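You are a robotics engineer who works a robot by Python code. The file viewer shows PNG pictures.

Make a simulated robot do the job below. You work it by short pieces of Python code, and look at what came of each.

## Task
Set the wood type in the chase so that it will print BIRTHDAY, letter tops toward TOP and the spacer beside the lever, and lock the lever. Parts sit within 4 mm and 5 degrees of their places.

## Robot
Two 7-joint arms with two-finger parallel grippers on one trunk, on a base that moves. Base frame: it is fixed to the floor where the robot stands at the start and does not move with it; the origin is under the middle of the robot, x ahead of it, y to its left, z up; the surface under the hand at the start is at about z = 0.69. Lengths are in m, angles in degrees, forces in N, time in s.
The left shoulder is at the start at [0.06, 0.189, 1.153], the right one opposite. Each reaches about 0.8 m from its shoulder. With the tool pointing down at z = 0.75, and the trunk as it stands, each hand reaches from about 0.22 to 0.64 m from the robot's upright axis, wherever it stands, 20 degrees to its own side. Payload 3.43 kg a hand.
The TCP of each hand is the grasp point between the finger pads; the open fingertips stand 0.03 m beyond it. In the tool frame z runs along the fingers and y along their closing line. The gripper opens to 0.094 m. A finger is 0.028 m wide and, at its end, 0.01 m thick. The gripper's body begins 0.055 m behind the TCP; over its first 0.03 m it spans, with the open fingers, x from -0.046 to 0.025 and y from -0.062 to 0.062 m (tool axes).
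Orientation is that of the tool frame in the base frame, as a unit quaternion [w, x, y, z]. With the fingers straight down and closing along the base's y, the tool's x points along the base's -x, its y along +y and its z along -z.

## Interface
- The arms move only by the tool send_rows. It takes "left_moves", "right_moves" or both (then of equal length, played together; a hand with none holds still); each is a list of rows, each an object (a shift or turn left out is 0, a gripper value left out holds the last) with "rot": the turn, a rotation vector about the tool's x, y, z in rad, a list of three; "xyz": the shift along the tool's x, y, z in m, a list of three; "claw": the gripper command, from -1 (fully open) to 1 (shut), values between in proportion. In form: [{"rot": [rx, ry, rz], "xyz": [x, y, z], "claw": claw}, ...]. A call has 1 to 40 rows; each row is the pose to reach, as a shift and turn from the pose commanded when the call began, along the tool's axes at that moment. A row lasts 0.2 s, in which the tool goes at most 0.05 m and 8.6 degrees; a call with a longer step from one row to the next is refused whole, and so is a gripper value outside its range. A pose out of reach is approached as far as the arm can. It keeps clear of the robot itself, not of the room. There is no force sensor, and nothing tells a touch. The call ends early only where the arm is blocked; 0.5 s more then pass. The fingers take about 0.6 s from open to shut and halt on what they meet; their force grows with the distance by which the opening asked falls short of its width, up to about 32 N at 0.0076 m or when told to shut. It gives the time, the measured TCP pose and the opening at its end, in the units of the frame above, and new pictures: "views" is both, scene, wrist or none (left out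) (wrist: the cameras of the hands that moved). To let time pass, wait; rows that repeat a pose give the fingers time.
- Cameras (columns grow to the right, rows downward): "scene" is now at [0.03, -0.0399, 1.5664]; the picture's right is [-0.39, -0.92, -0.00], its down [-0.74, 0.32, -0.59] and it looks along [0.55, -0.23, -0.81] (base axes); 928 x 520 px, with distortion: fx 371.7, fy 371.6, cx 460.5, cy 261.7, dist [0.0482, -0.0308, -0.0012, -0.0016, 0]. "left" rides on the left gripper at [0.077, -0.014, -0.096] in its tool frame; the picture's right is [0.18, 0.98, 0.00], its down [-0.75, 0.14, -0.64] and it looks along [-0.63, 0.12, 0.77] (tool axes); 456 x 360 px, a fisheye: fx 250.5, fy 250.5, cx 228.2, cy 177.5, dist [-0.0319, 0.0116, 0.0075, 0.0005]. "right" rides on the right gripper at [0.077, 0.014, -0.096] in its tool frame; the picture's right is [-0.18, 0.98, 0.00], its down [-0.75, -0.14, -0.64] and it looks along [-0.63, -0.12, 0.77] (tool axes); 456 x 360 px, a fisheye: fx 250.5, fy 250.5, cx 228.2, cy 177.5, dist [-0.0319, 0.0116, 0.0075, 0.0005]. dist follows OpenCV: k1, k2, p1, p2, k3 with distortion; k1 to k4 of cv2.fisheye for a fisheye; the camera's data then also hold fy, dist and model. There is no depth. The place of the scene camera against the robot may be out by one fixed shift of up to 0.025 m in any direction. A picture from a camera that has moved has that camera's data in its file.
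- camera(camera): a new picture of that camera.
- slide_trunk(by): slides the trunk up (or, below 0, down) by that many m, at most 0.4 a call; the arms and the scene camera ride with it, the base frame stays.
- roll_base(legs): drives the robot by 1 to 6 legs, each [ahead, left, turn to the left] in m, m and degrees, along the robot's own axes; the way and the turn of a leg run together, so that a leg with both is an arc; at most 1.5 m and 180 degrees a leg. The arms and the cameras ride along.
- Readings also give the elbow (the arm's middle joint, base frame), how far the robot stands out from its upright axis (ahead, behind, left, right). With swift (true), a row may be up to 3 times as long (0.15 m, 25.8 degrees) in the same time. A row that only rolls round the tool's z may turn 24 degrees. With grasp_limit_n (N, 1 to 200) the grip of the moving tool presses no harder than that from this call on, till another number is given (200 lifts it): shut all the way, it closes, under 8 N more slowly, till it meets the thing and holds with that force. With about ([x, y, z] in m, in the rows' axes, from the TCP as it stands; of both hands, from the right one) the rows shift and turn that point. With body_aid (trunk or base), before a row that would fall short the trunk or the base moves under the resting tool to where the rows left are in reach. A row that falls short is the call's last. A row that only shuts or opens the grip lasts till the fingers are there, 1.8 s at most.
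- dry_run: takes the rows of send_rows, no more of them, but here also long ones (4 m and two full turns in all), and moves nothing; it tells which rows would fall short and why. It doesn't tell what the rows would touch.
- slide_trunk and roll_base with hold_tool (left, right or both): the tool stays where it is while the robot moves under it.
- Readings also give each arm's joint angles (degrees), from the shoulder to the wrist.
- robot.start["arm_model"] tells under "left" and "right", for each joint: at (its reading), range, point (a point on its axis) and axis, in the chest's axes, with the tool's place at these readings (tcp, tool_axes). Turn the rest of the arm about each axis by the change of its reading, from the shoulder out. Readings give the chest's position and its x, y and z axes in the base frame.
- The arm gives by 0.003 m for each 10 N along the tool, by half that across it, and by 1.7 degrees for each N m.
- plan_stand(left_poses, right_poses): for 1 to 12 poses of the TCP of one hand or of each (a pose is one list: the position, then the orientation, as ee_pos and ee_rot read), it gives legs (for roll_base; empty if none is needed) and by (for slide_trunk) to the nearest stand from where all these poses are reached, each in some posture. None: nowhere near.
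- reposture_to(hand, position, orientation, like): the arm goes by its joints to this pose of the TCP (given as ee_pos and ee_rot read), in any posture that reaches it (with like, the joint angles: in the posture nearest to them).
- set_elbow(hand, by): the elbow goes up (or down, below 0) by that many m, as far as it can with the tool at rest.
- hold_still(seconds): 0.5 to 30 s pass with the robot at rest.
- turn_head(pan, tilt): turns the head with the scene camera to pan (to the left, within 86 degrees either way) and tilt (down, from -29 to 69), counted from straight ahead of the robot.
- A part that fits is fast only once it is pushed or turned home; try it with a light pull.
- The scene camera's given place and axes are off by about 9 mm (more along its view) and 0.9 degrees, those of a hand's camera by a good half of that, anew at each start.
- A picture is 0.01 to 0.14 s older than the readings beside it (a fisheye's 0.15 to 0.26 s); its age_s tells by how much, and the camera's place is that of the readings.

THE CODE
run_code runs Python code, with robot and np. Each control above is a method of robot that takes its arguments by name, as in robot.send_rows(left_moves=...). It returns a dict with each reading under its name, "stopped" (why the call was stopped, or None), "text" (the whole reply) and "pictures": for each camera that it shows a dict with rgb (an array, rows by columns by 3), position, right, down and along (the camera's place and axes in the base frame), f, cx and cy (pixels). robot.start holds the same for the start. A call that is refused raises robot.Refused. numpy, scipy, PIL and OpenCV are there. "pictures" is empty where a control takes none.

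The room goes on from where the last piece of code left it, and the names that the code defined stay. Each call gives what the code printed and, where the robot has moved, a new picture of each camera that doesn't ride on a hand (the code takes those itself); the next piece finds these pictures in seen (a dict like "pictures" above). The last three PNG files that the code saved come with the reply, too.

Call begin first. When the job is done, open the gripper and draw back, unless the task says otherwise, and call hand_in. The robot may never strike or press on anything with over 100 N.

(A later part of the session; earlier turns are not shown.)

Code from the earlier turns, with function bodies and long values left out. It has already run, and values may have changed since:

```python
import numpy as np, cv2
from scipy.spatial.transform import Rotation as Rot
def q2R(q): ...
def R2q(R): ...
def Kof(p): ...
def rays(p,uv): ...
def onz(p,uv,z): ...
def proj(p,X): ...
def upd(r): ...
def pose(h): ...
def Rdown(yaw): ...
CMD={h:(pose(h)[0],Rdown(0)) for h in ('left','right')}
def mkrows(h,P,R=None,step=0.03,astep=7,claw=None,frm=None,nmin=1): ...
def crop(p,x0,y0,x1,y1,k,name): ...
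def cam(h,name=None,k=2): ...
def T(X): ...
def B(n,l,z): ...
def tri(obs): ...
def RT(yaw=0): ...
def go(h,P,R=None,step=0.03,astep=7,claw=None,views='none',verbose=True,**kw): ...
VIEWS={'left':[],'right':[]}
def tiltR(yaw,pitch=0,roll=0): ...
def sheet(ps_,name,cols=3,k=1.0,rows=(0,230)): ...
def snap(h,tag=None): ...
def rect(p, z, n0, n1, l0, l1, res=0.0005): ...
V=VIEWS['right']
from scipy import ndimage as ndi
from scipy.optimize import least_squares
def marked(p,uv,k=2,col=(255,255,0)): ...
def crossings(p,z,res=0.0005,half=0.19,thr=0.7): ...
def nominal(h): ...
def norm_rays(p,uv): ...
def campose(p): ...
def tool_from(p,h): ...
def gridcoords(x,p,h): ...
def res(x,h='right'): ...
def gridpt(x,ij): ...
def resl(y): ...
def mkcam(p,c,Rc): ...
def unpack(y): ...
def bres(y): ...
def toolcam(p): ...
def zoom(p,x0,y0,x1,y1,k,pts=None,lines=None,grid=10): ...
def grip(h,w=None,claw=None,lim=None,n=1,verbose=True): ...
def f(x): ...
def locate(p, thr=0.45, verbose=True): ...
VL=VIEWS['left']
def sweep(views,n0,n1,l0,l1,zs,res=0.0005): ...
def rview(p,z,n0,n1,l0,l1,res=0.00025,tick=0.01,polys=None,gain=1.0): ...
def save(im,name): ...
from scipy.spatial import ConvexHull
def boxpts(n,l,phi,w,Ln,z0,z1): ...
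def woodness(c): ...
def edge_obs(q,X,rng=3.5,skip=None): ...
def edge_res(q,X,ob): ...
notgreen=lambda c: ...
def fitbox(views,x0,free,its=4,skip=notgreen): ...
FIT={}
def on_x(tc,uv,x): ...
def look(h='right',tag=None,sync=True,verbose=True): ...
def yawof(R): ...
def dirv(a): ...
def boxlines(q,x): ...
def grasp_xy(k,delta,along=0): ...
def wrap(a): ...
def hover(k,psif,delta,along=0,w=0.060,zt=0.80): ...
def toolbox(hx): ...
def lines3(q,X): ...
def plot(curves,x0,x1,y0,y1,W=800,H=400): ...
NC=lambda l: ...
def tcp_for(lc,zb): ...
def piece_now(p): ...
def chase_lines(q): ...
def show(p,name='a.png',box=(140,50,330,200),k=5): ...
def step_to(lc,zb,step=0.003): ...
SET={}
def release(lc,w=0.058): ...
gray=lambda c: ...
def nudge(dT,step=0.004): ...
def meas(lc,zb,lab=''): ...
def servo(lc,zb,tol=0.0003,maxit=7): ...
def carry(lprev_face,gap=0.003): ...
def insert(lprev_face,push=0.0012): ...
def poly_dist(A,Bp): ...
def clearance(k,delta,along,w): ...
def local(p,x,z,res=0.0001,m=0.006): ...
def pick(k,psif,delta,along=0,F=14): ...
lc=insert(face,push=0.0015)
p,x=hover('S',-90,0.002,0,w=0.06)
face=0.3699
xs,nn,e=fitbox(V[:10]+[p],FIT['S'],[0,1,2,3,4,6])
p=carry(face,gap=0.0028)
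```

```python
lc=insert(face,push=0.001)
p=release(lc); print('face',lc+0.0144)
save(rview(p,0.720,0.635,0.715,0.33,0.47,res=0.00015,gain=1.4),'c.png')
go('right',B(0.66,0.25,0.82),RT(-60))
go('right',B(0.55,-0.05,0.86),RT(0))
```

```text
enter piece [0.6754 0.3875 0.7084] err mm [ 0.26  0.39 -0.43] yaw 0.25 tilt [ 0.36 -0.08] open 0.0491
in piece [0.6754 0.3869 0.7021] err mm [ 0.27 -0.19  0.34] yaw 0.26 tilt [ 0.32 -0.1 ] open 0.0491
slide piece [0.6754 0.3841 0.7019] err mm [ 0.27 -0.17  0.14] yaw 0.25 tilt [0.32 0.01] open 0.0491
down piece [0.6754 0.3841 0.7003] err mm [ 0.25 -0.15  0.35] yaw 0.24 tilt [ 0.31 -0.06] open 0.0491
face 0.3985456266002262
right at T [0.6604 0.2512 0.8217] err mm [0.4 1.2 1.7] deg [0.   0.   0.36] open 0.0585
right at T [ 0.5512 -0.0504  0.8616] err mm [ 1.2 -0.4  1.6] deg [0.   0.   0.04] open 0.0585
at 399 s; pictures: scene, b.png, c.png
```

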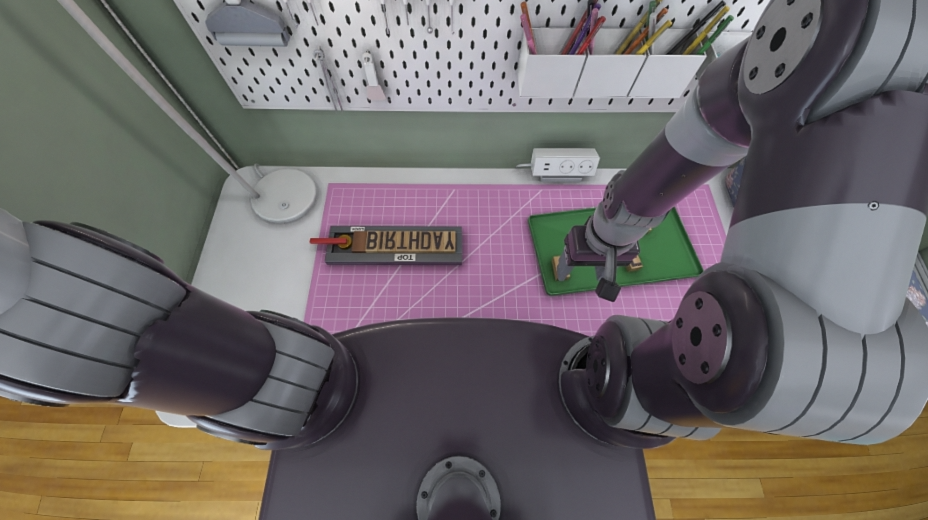

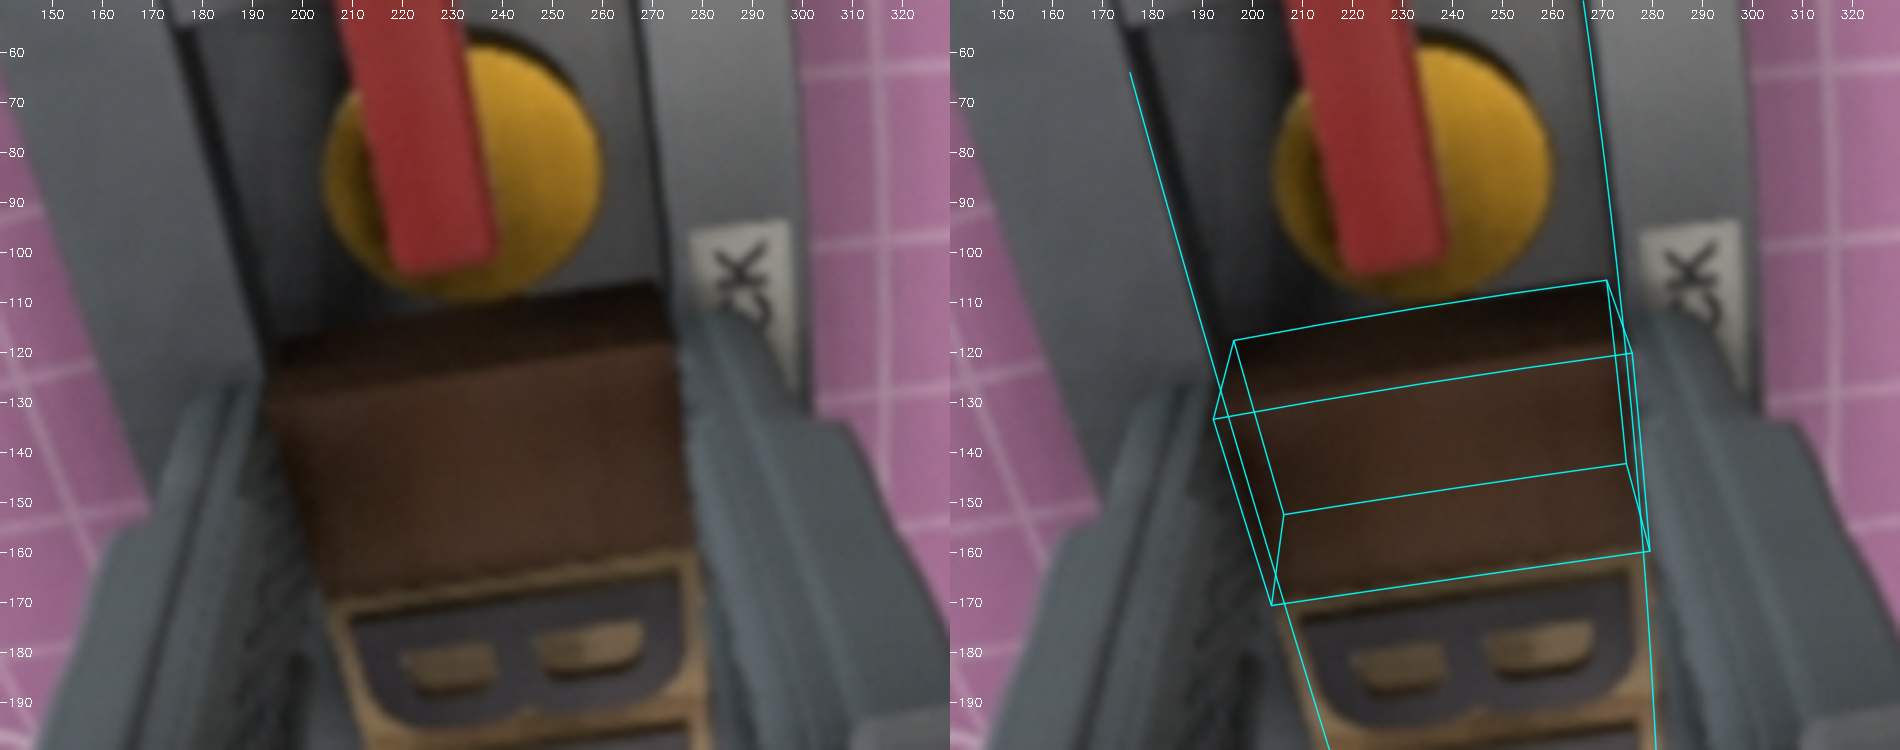

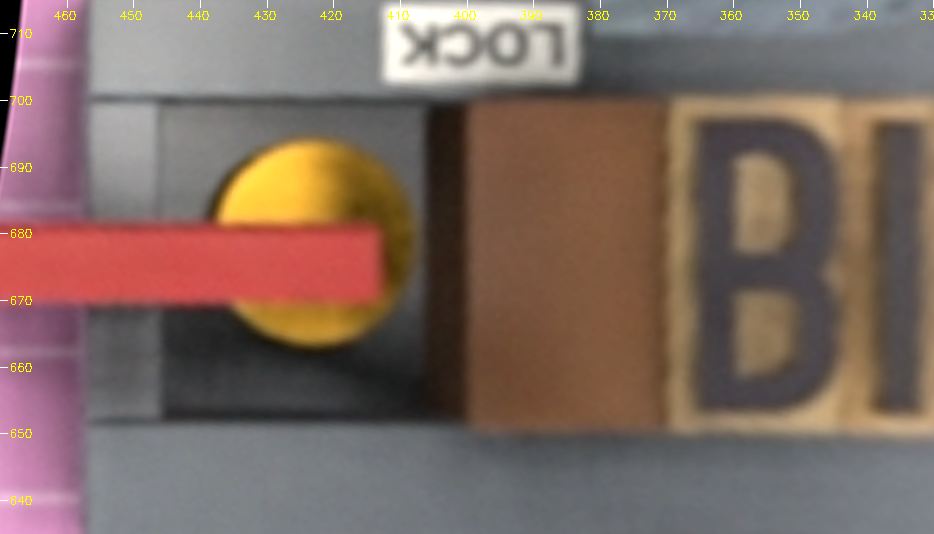

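```python
def red_obs(q,X,rng=4):
    uv=proj(q,X); hull=ConvexHull(uv).vertices; cen=uv.mean(0); im=q['rgb'].astype(np.float32); out=[]
    for a,b in zip(hull,np.roll(hull,-1)):
        Lpx=np.linalg.norm(uv[a]-uv[b])
        if Lpx<5: continue
        for t in np.linspace(2/Lpx,1-2/Lpx,max(2,int(Lpx/3))):
            P=X[a]*(1-t)+X[b]*t; u,u2=proj(q,[P,P+(X[b]-X[a])*0.01]); tg=(u2-u)/np.linalg.norm(u2-u); nr=np.array([tg[1],-tg[0]])
            if nr@(u-cen)<0: nr=-nr
            if not(8<u[0]<447 and 6<u[1]<215): continue
            ss=np.arange(-rng,rng+0.01,0.25); pts=u+ss[:,None]*nr
            c=np.stack([ndi.map_coordinates(im[...,k],[pts[:,1],pts[:,0]],order=1) for k in range(3)],1)
            ci,co=c[:3].mean(0),c[-3:].mean(0)
            red=lambda c:(c[0]>1.8*c[1]) and (c[2]>0.6*c[1]) and (c[2]<1.35*c[1]) and c[0]>50
            if not red(ci) or red(co): continue
            fr=(c-co)@(ci-co)/((ci-co)@(ci-co))
            k=np.nonzero((fr[:-1]>=0.5)&(fr[1:]<0.5))[0]
            if len(k)!=1: continue
            k=k[0]; s_=ss[k]+0.25*(fr[k]-0.5)/(fr[k]-fr[k+1]); out.append((a,b,t,u+s_*nr,nr))
    return out
def fitlever(views,x0,free,its=4):
    x=np.array(x0,float); sc=np.array([1e-3,1e-3,1,1e-3,1e-3,1e-3,1e-3])
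    for it in range(its):
        obs=[(p['cal'],red_obs(p['cal'],boxpts(*x),5 if it<2 else 3.5)) for p in views]
        def f(y):
            z=x.copy(); z[free]=y; X=boxpts(*z)
            return np.concatenate([edge_res(q,X,ob) for q,ob in obs]+[(y-np.array(x0)[free])/sc[free]*0.02])
        o=least_squares(f,x[free],loss='soft_l1',f_scale=0.4,x_scale=sc[free]); x[free]=o.x
    return x,len(o.fun),np.median(np.abs(o.fun))
LV,nn,e=fitlever(VL[:10]+[V[18],V[19]],[0.6755,0.453,90,0.0115,0.08,0.713,0.721],[0,1,2,3,4,5,6]); print(LV.round(4).tolist(),nn,e)
r=upd(robot.hold_still(seconds=0.5)); CMD['left']=pose('left')
go('left',B(0.58,0.52,0.84),RT(100),claw=1,grasp_limit_n=200)
go('left',B(0.645,0.482,0.79),RT(180)); 
p=look('left','lever0'); print(p['q'])
save(zoom(p,60,0,400,230,4,lines=boxlines(p['cal'],LV)),'a.png')
```

```text
[0.6757, 0.4529, 89.6943, 0.0116, 0.0797, 0.7154, 0.7205] 685 0.22452154118667805
left at T [0.58   0.5175 0.8386] err mm [ 0.  -2.5 -1.4] deg [ 0.18  0.56 -0.42] open 0.0
left at T [0.6446 0.4799 0.7881] err mm [-0.4 -2.1 -1.9] deg [-0.2   0.43 -0.19] open 0.0
located [0.6453 0.4785 0.7879] corr [ 0.2 -0.6 -0.3] n 33 res 0.09
  yaw 179.86 tilt [-0.31 -0.16] open 0.0
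[22.1, 41.7, 12.8, 117.3, 0.2, 8.5, 157.6]
at 405 s; pictures: scene, a.png
```

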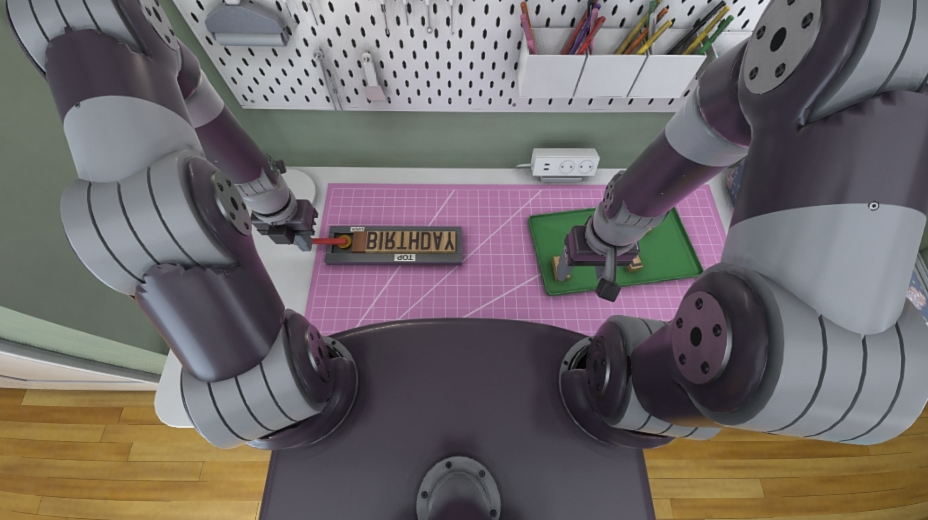

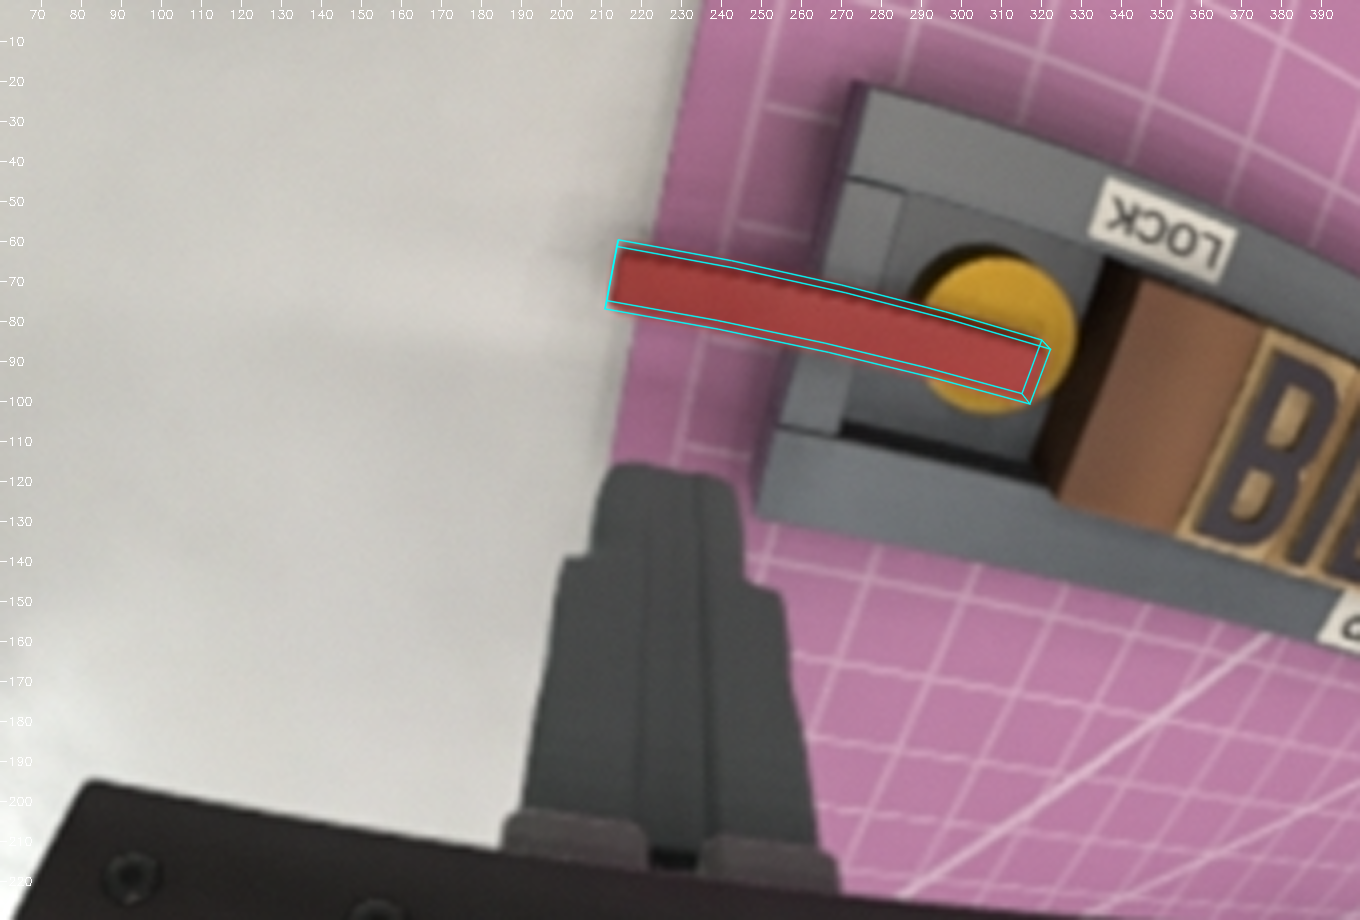

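```python
CP=np.array([0.6755,0.419]); RL=0.070; ZL=0.739
def lev_pose(th,g=0,z=ZL):
    a=np.radians(th); u=np.array([np.sin(a),np.cos(a)]); t=np.array([np.cos(a),-np.sin(a)])
    c=CP+RL*u-(0.0058+0.014+g)*t
    return B(c[0],c[1],z),RT(180-th)
def arc(th0,th1,dth=3):
    p0,R0=CMD['left']; n=max(1,int(np.ceil(abs(th1-th0)/dth))); rows=[]
    for th in np.linspace(th0,th1,n+1)[1:]:
        P,R=lev_pose(th); rows.append({'xyz':(R0.T@(P-p0)).tolist(),'rot':Rot.from_matrix(R0.T@R).as_rotvec().tolist()})
    r=upd(robot.send_rows(left_moves=rows)); CMD['left']=(P,R)
    if r['stopped']: print('STOPPED',r['stopped'],r['text'])
    return r
def lever_state(th,name='a.png'):
    p=look('left','lever',sync=False,verbose=False); P,R=CMD['left']
    a=np.radians(th); u=np.array([np.sin(a),np.cos(a)]); t=np.array([np.cos(a),-np.sin(a)])
    e=T(p['Pv']-P)[0]
    c=CP+0.034*u; x,nn,er=fitlever([p],np.r_[c,90-th,LV[3:]],[0,1,2])
    piv=x[:2]-0.034*dirv(x[2])
    print('cmd',th,'lever',round(90-x[2],1),'pivot',piv.round(4),nn,round(er,2),'| tool lag mm',round(-e[:2]@t*1000,2),'radial',round(e[:2]@u*1000,2),'z',round(e[2]*1000,2),'tilt',np.degrees(T(p['Rv'][:,2])[0][:2]).round(2))
    chase=[[(0.6285,0.1597),(0.7175,0.1597),(0.718,0.4562),(0.629,0.4562)]]
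    save(np.hstack([cv2.resize(p['rgb'],None,fx=600/360,fy=600/360),rview(p,0.712,0.615,0.765,0.33,0.51,gain=1.3,polys=chase)[:600]]),name)
    return p,90-x[2]
P,R=lev_pose(0,0.007,0.765); go('left',P,R,step=0.01); look('left')
P,R=lev_pose(0,0.007); go('left',P,R,step=0.007); look('left')
P,R=lev_pose(0); go('left',P,R,step=0.003)
arc(0,15); p,th=lever_state(15,'b.png')
if abs(th-15)<4:
    arc(15,45); p,th=lever_state(45)
```

```text
left at T [0.6484 0.4902 0.7668] err mm [-0.3  1.2  1.8] deg [ 0.36 -0.05 -0.19] open 0.0
located [0.6483 0.489  0.7661] corr [-0.2 -0.3 -0.6] n 23 res 0.11
  yaw 179.88 tilt [0.13 0.3 ] open 0.0
left at T [0.6497 0.4905 0.7383] err mm [ 1.   1.5 -0.7] deg [-0.25  0.07 -0.19] open 0.0
located [0.6492 0.4896 0.738 ] corr [-0.3 -0.3 -0.4] n 13 res 0.1
  yaw 179.84 tilt [-0.08 -0.28] open 0.0
left at T [0.6556 0.4883 0.7389] err mm [-0.1 -0.7 -0.1] deg [0.2  0.16 0.28] open 0.0
cmd 15 lever 16.4 pivot [0.6738 0.4187] 100 0.36 | tool lag mm 0.37 radial 0.03 z 0.61 tilt [ 0.16 -0.02]
cmd 45 lever 49.3 pivot [0.6723 0.4207] 100 0.78 | tool lag mm -0.7 radial -1.39 z 1.23 tilt [-0.15 -0.02]
at 415 s; pictures: scene, b.png, a.png
```

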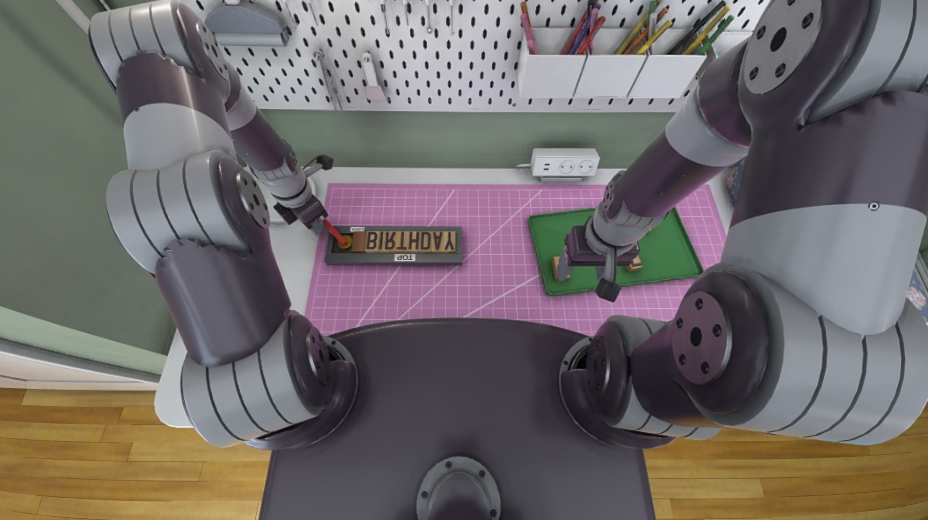

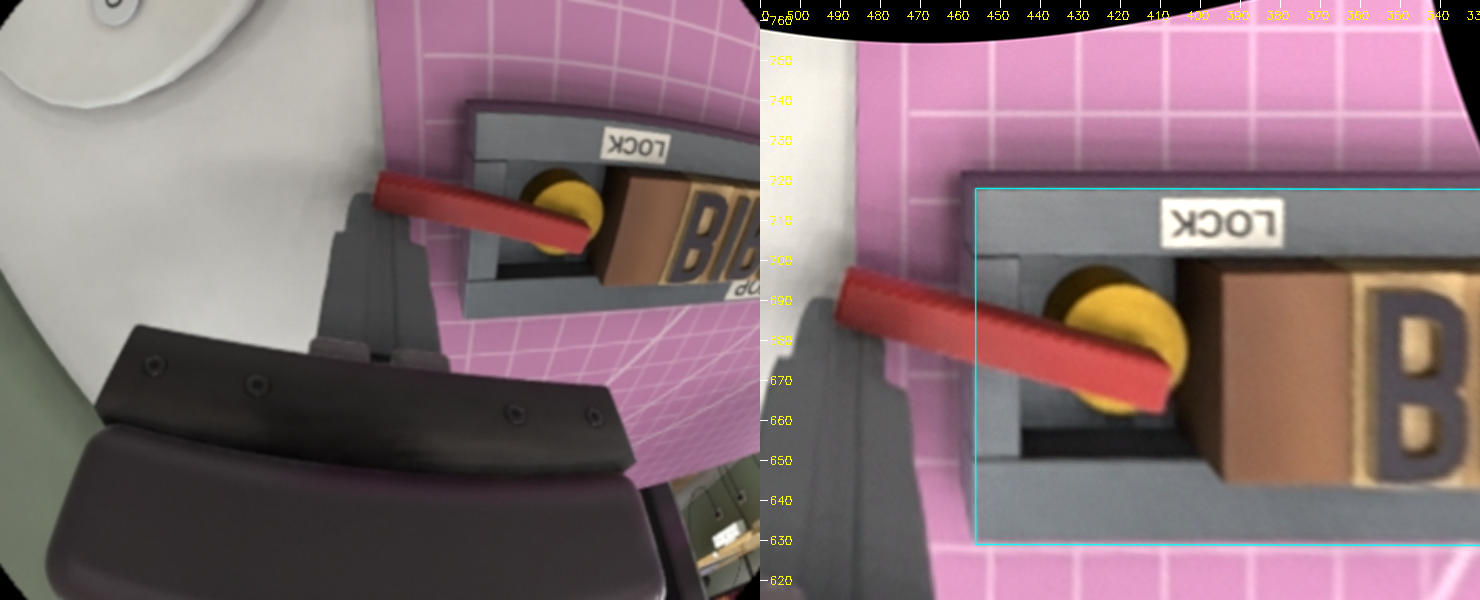

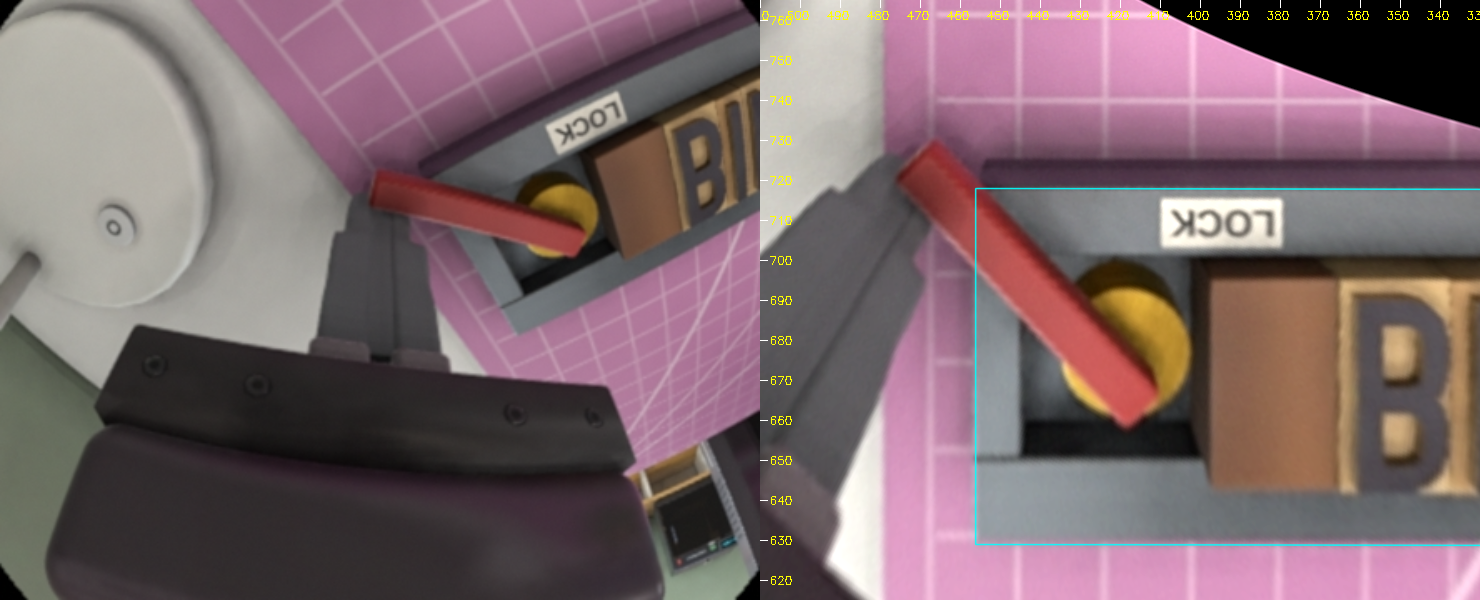

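```python
LVS=[q for q in VIEWS['left'] if q['tag']=='lever']
out=[]
for q,th in zip(LVS,(15,45)):
    x=np.r_[CP+0.034*dirv(90-th),90-th,LV[3:]]
    x,nn,er=fitlever([q],x,[0,1,2,4,5,6]); print(x.round(4).tolist(),nn,er)
    out.append(zoom(q,205,85,385,185,5,lines=boxlines(q['cal'],x)))
save(np.hstack(out),'a.png')
circ=lambda c,r:[(c[0]+r*np.sin(a),c[1]+r*np.cos(a)) for a in np.linspace(0,2*np.pi,50)]
save(np.hstack([rview(q,0.712,0.645,0.705,0.39,0.445,res=0.00012,tick=0.005,gain=1.3,polys=[circ((0.6785,0.421),0.0163)]) for q in [VL[3],[q for q in VIEWS['left'] if q['tag']=='lever0'][0]]+LVS]),'b.png')
```

```text
[0.6783, 0.4488, 74.5966, 0.0116, 0.0854, 0.703, 0.7122] 104 0.23070956118286443
[0.6972, 0.4427, 41.9347, 0.0116, 0.081, 0.713, 0.719] 105 0.4332489257874532
at 415 s; pictures: a.png, b.png
```

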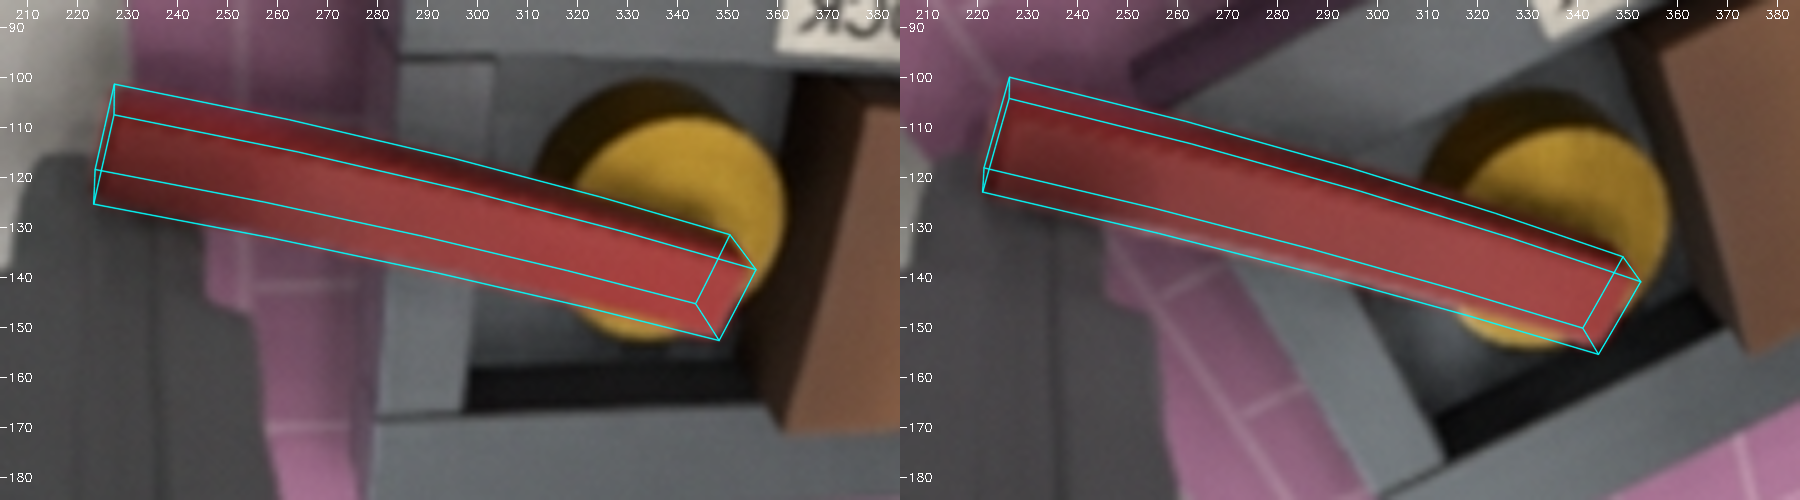

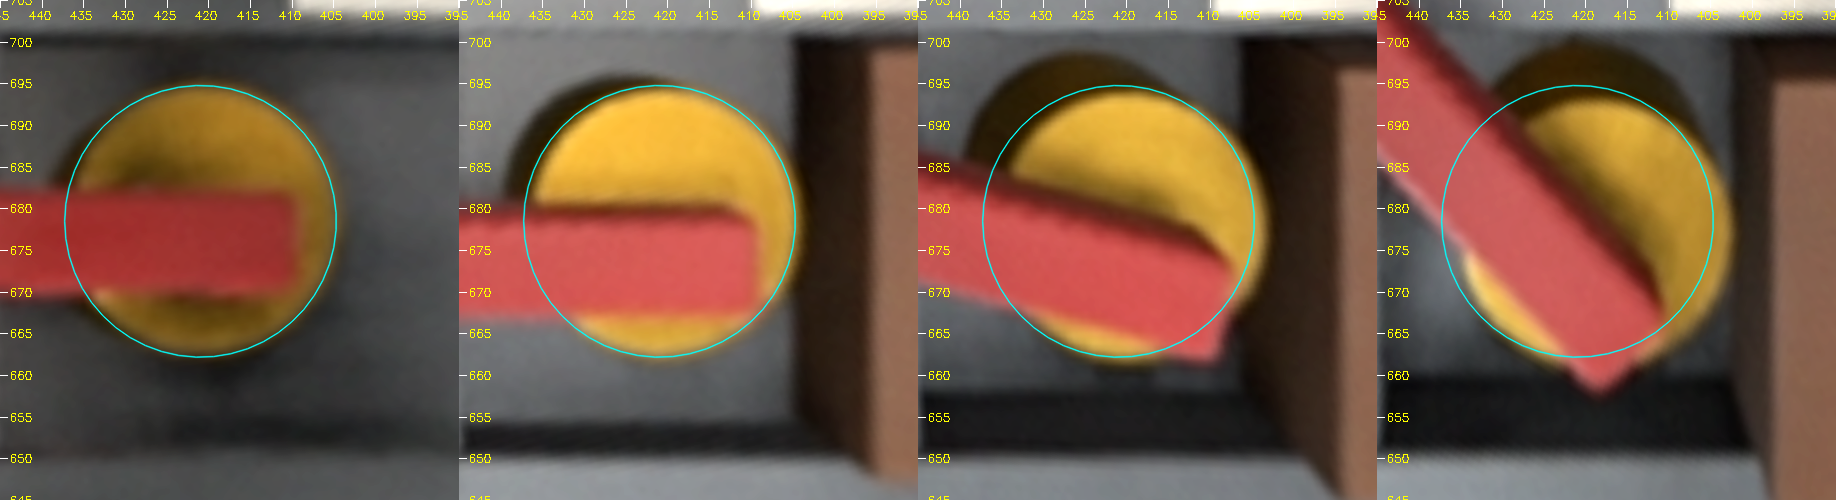

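```python
CP=np.array([0.6755,0.4215]); RL=0.069
LV[5:]=[0.713,0.721]
def lever_state(th,name='a.png'):
    p=look('left','lever',sync=False,verbose=False); P,R=CMD['left']
    a=np.radians(th); u=np.array([np.sin(a),np.cos(a)]); t=np.array([np.cos(a),-np.sin(a)])
    e=T(p['Pv']-P)[0]
    c=CP+0.0315*u; x,nn,er=fitlever([p],np.r_[c,90-th,LV[3:]],[0,1,2])
    piv=x[:2]-0.0315*dirv(x[2])
    print('cmd',th,'lever',round(90-x[2],1),'pivot',piv.round(4),nn,round(er,2),'| tool lag mm',round(-e[:2]@t*1000,2),'radial',round(e[:2]@u*1000,2),'z',round(e[2]*1000,2),'tilt',np.degrees(T(p['Rv'][:,2])[0][:2]).round(2))
    chase=[[(0.6285,0.1597),(0.7175,0.1597),(0.718,0.4562),(0.629,0.4562)]]
    save(np.hstack([cv2.resize(p['rgb'],None,fx=600/360,fy=600/360),rview(p,0.712,0.615,0.765,0.33,0.51,gain=1.3,polys=chase)[:600]]),name)
    return p,90-x[2],-e[:2]@t
cur=47
for nx in (60,70,76,82,87,91,95):
    arc(cur,nx,2.5); cur=nx; p,th,lag=lever_state(cur)
    if lag>0.0012 or th<cur-1.5: break
```

```text
cmd 60 lever 60.0 pivot [0.6754 0.4213] 102 0.45 | tool lag mm -0.2 radial -1.34 z 0.55 tilt [-0.01  0.02]
cmd 70 lever 70.3 pivot [0.6753 0.4213] 101 0.4 | tool lag mm -0.71 radial -0.97 z 0.74 tilt [0.05 0.1 ]
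cmd 76 lever 76.8 pivot [0.6754 0.4214] 100 0.4 | tool lag mm -1.15 radial -0.87 z 0.88 tilt [-0.09  0.  ]
cmd 82 lever 82.2 pivot [0.6753 0.4215] 100 0.43 | tool lag mm -0.33 radial -0.82 z 0.95 tilt [-0.03  0.12]
cmd 87 lever 87.5 pivot [0.6754 0.4215] 101 0.46 | tool lag mm -0.78 radial -1.18 z 0.96 tilt [-0.19  0.16]
cmd 91 lever 90.5 pivot [0.6754 0.4216] 100 0.45 | tool lag mm 0.58 radial -0.75 z 0.96 tilt [-0.04  0.22]
cmd 95 lever 90.5 pivot [0.6758 0.4212] 103 0.46 | tool lag mm 4.99 radial -1.24 z 1.59 tilt [0.12 0.19]
at 425 s; pictures: scene, a.png
```

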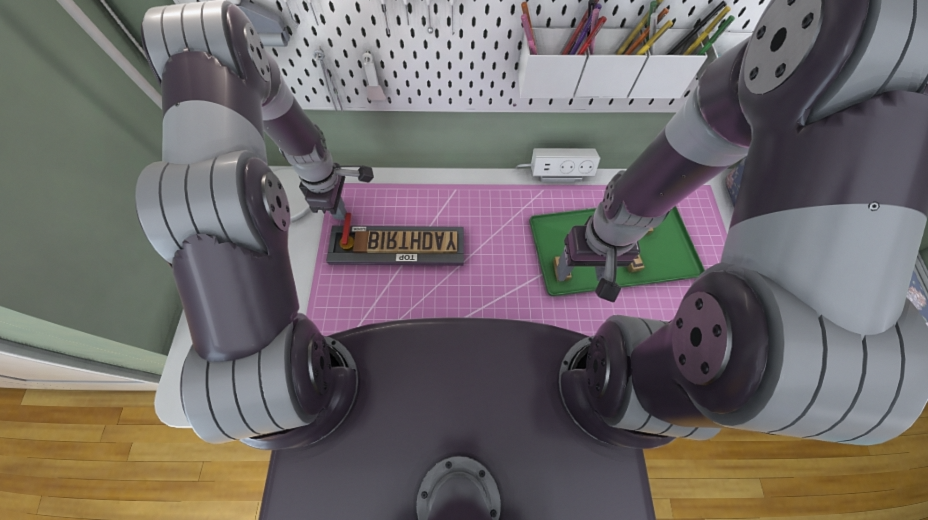

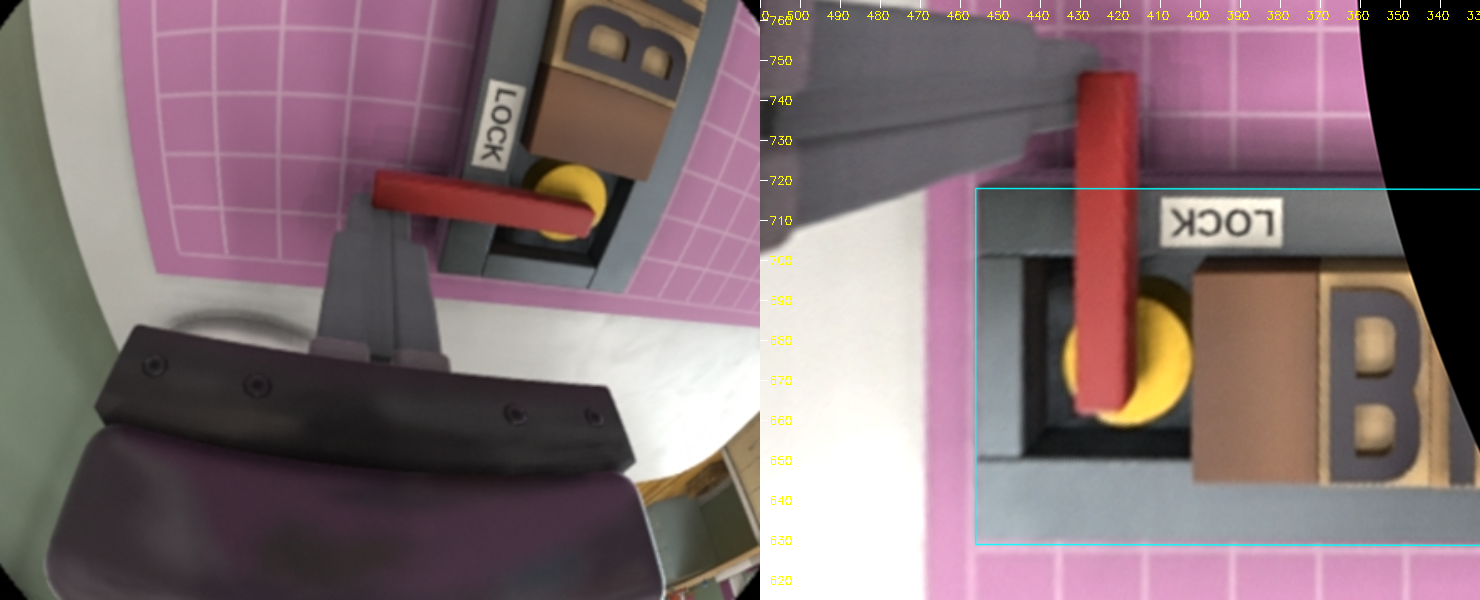

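```python
arc(95,83,3); p,th,lag=lever_state(83,'b.png')
P,R=lev_pose(83,0,0.79); go('left',P,R,step=0.015)
go('left',B(0.68,0.40,0.80),RT(90),claw=-1)
FV=[look('left','final')]
for (n,l,z,yaw) in [(0.68,0.46,0.78,90),(0.70,0.40,0.80,0),(0.69,0.31,0.81,0),(0.69,0.22,0.80,0)]:
    go('left',B(n,l,z),RT(yaw),verbose=False); FV.append(look('left','final',verbose=False))
x,nn,er=fitlever(FV[:4],np.r_[CP+0.0315*dirv(0),0,LV[3:]],[0,1,2,5,6]); print('lever',round(90-x[2],1),x.round(4).tolist(),nn,er)
polys=[T(boxpts(*v)[:4])[:,:2] for v in SET.values()]
save(np.vstack([rview(FV[3],0.721,0.62,0.76,0.15,0.47,res=0.00022,gain=1.3),rview(FV[3],0.721,0.62,0.76,0.15,0.47,res=0.00022,gain=1.3,polys=polys)]),'a.png')
save(np.hstack([rview(q,0.713,0.635,0.755,0.36,0.45,res=0.00018,gain=1.3) for q in FV[:3]]),'c.png')
```

```text
cmd 83 lever 77.8 pivot [0.6739 0.4227] 16 0.76 | tool lag mm 1.94 radial -0.96 z 0.81 tilt [-0.1  -0.09]
left at T [0.7415 0.4489 0.7904] err mm [-0.  -0.7  0.4] deg [-0.1   0.06 -0.1 ] open 0.0
left at T [0.6782 0.4005 0.7996] err mm [-1.8  0.5 -0.4] deg [ 0.13 -0.22  0.57] open 0.0942
located [0.6783 0.4014 0.8003] corr [-1.1  2.2 -0.6] n 54 res 0.09
  yaw 90.64 tilt [0.05 0.16] open 0.0942
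lever 90.6 [0.7072, 0.42, -0.5626, 0.0116, 0.0797, 0.7218, 0.7223] 247 0.250918579017773
at 439 s; pictures: scene, b.png, a.png, c.png
```

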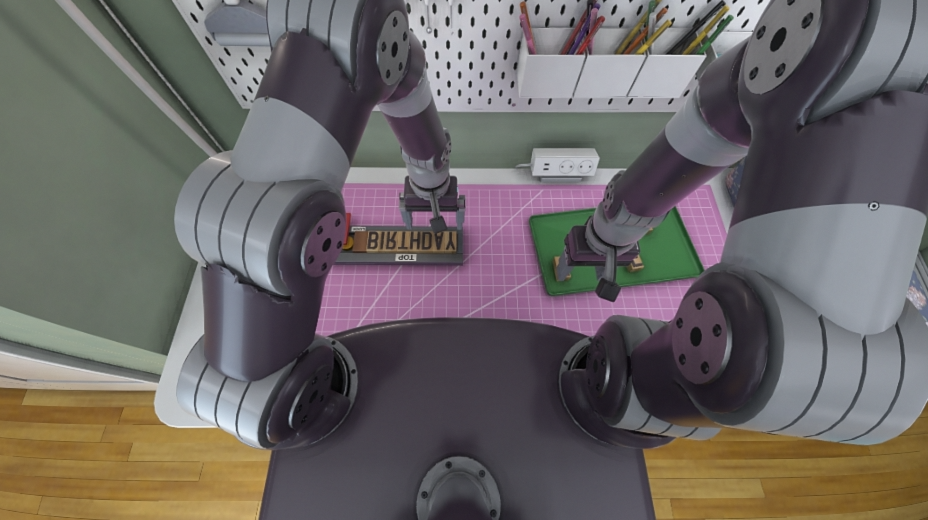

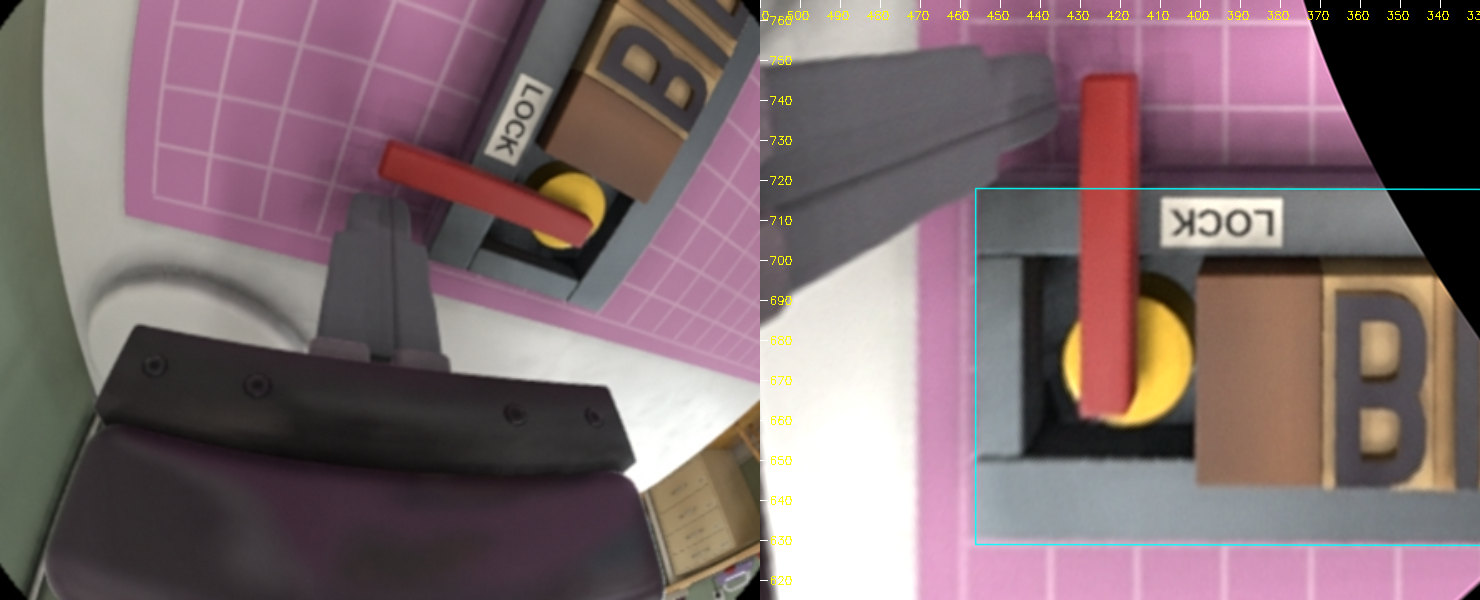

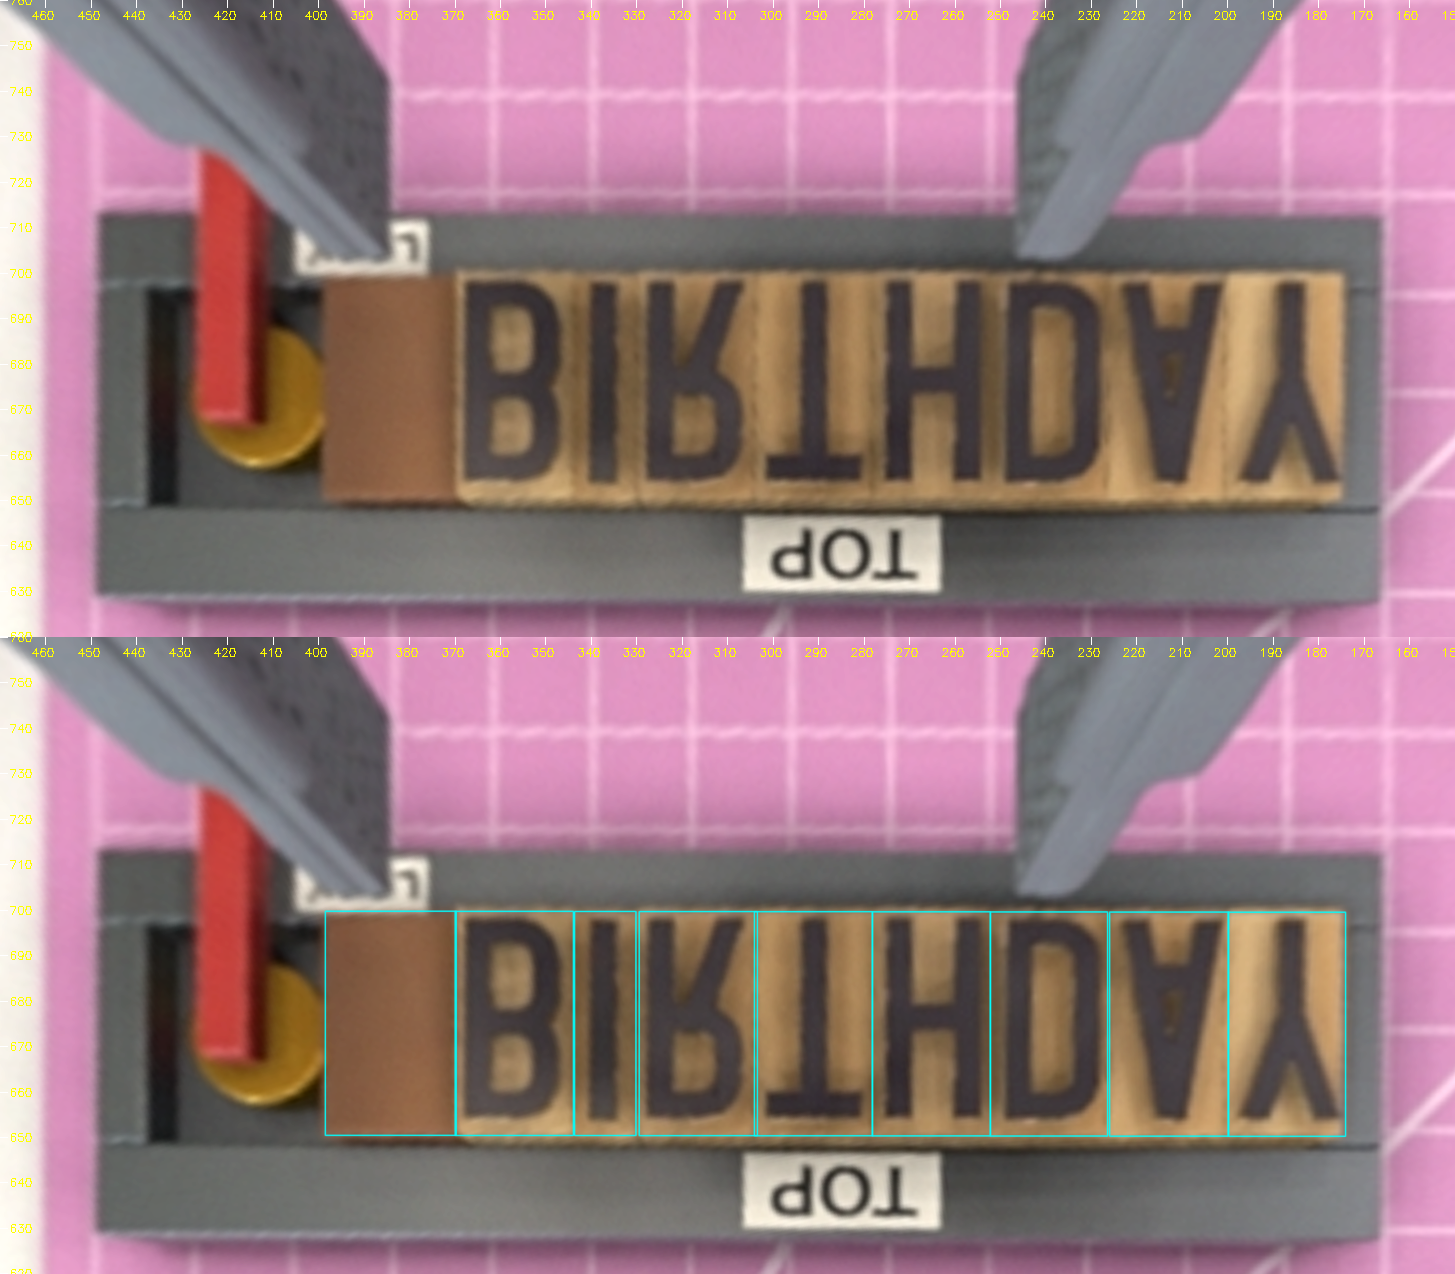

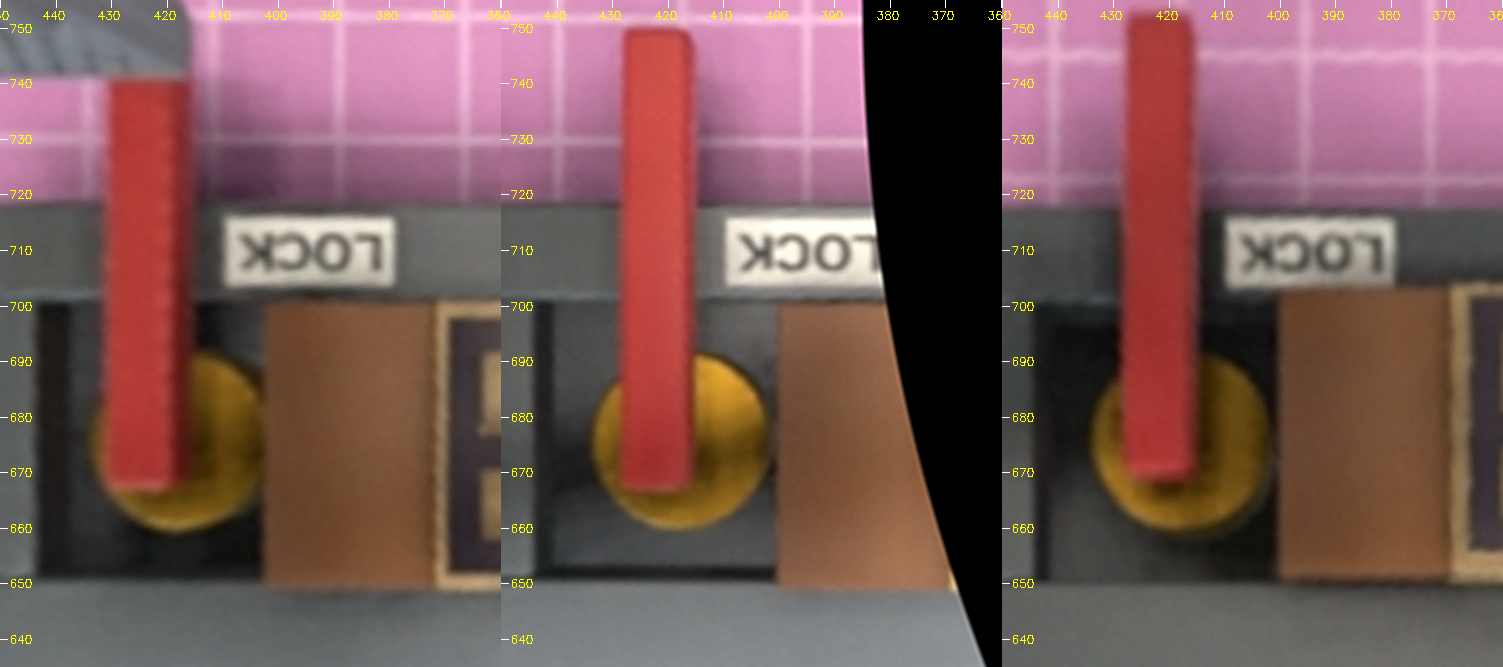

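```python
go('left',B(0.62,0.36,0.87),RT(15))
go('left',B(0.44,0.60,0.90),RT(45))
CMD['right']=pose('right')
go('right',B(0.69,-0.15,0.86),RT(0),claw=-1)
pt=look('right','tray')
for k in 'LEP':
    x,nn,e=fitbox([pt],FIT[k],[0,1,2]); print(k,'moved mm',((x-FIT[k])[:2]*1000).round(1),'deg',round(x[2]-FIT[k][2],1),nn)
go('right',B(0.40,-0.28,0.93),RT(-30))
r=upd(robot.hold_still(seconds=3)); print(r['left_opening'],r['right_opening'])
pf=robot.camera(camera='scene')['pictures']['scene']
save(rview(FV[3],0.721,0.62,0.72,0.15,0.47,res=0.00025,tick=1,gain=1.3)[::-1].copy(),'a.png')
crop(pf,295,195,485,285,7,'b.png')
```

```text
left at T [0.6196 0.3574 0.87  ] err mm [-0.4 -2.6  0. ] deg [ 0.11  0.04 -0.51] open 0.0942
left at T [0.4421 0.6007 0.8996] err mm [ 2.1  0.7 -0.4] deg [ 0.22 -0.13 -0.33] open 0.0942
right at T [ 0.6889 -0.1489  0.8599] err mm [-1.1  1.1 -0.1] deg [-0.02  0.11  0.04] open 0.0941
located [ 0.6899 -0.1462  0.8592] corr [ 0.6  2.9 -0.3] n 23 res 0.07
  yaw 0.15 tilt [-0.12  0.06] open 0.0941
L moved mm [0.4 0.1] deg 0.1 22
E moved mm [-0.1  0.3] deg -0.0 17
P moved mm [0.3 0.2] deg 0.1 27
right at T [ 0.3994 -0.2809  0.9314] err mm [-0.6 -0.9  1.4] deg [ 0.09 -0.35  0.06] open 0.0941
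0.0942 0.0941
at 452 s; pictures: scene, a.png, b.png
```

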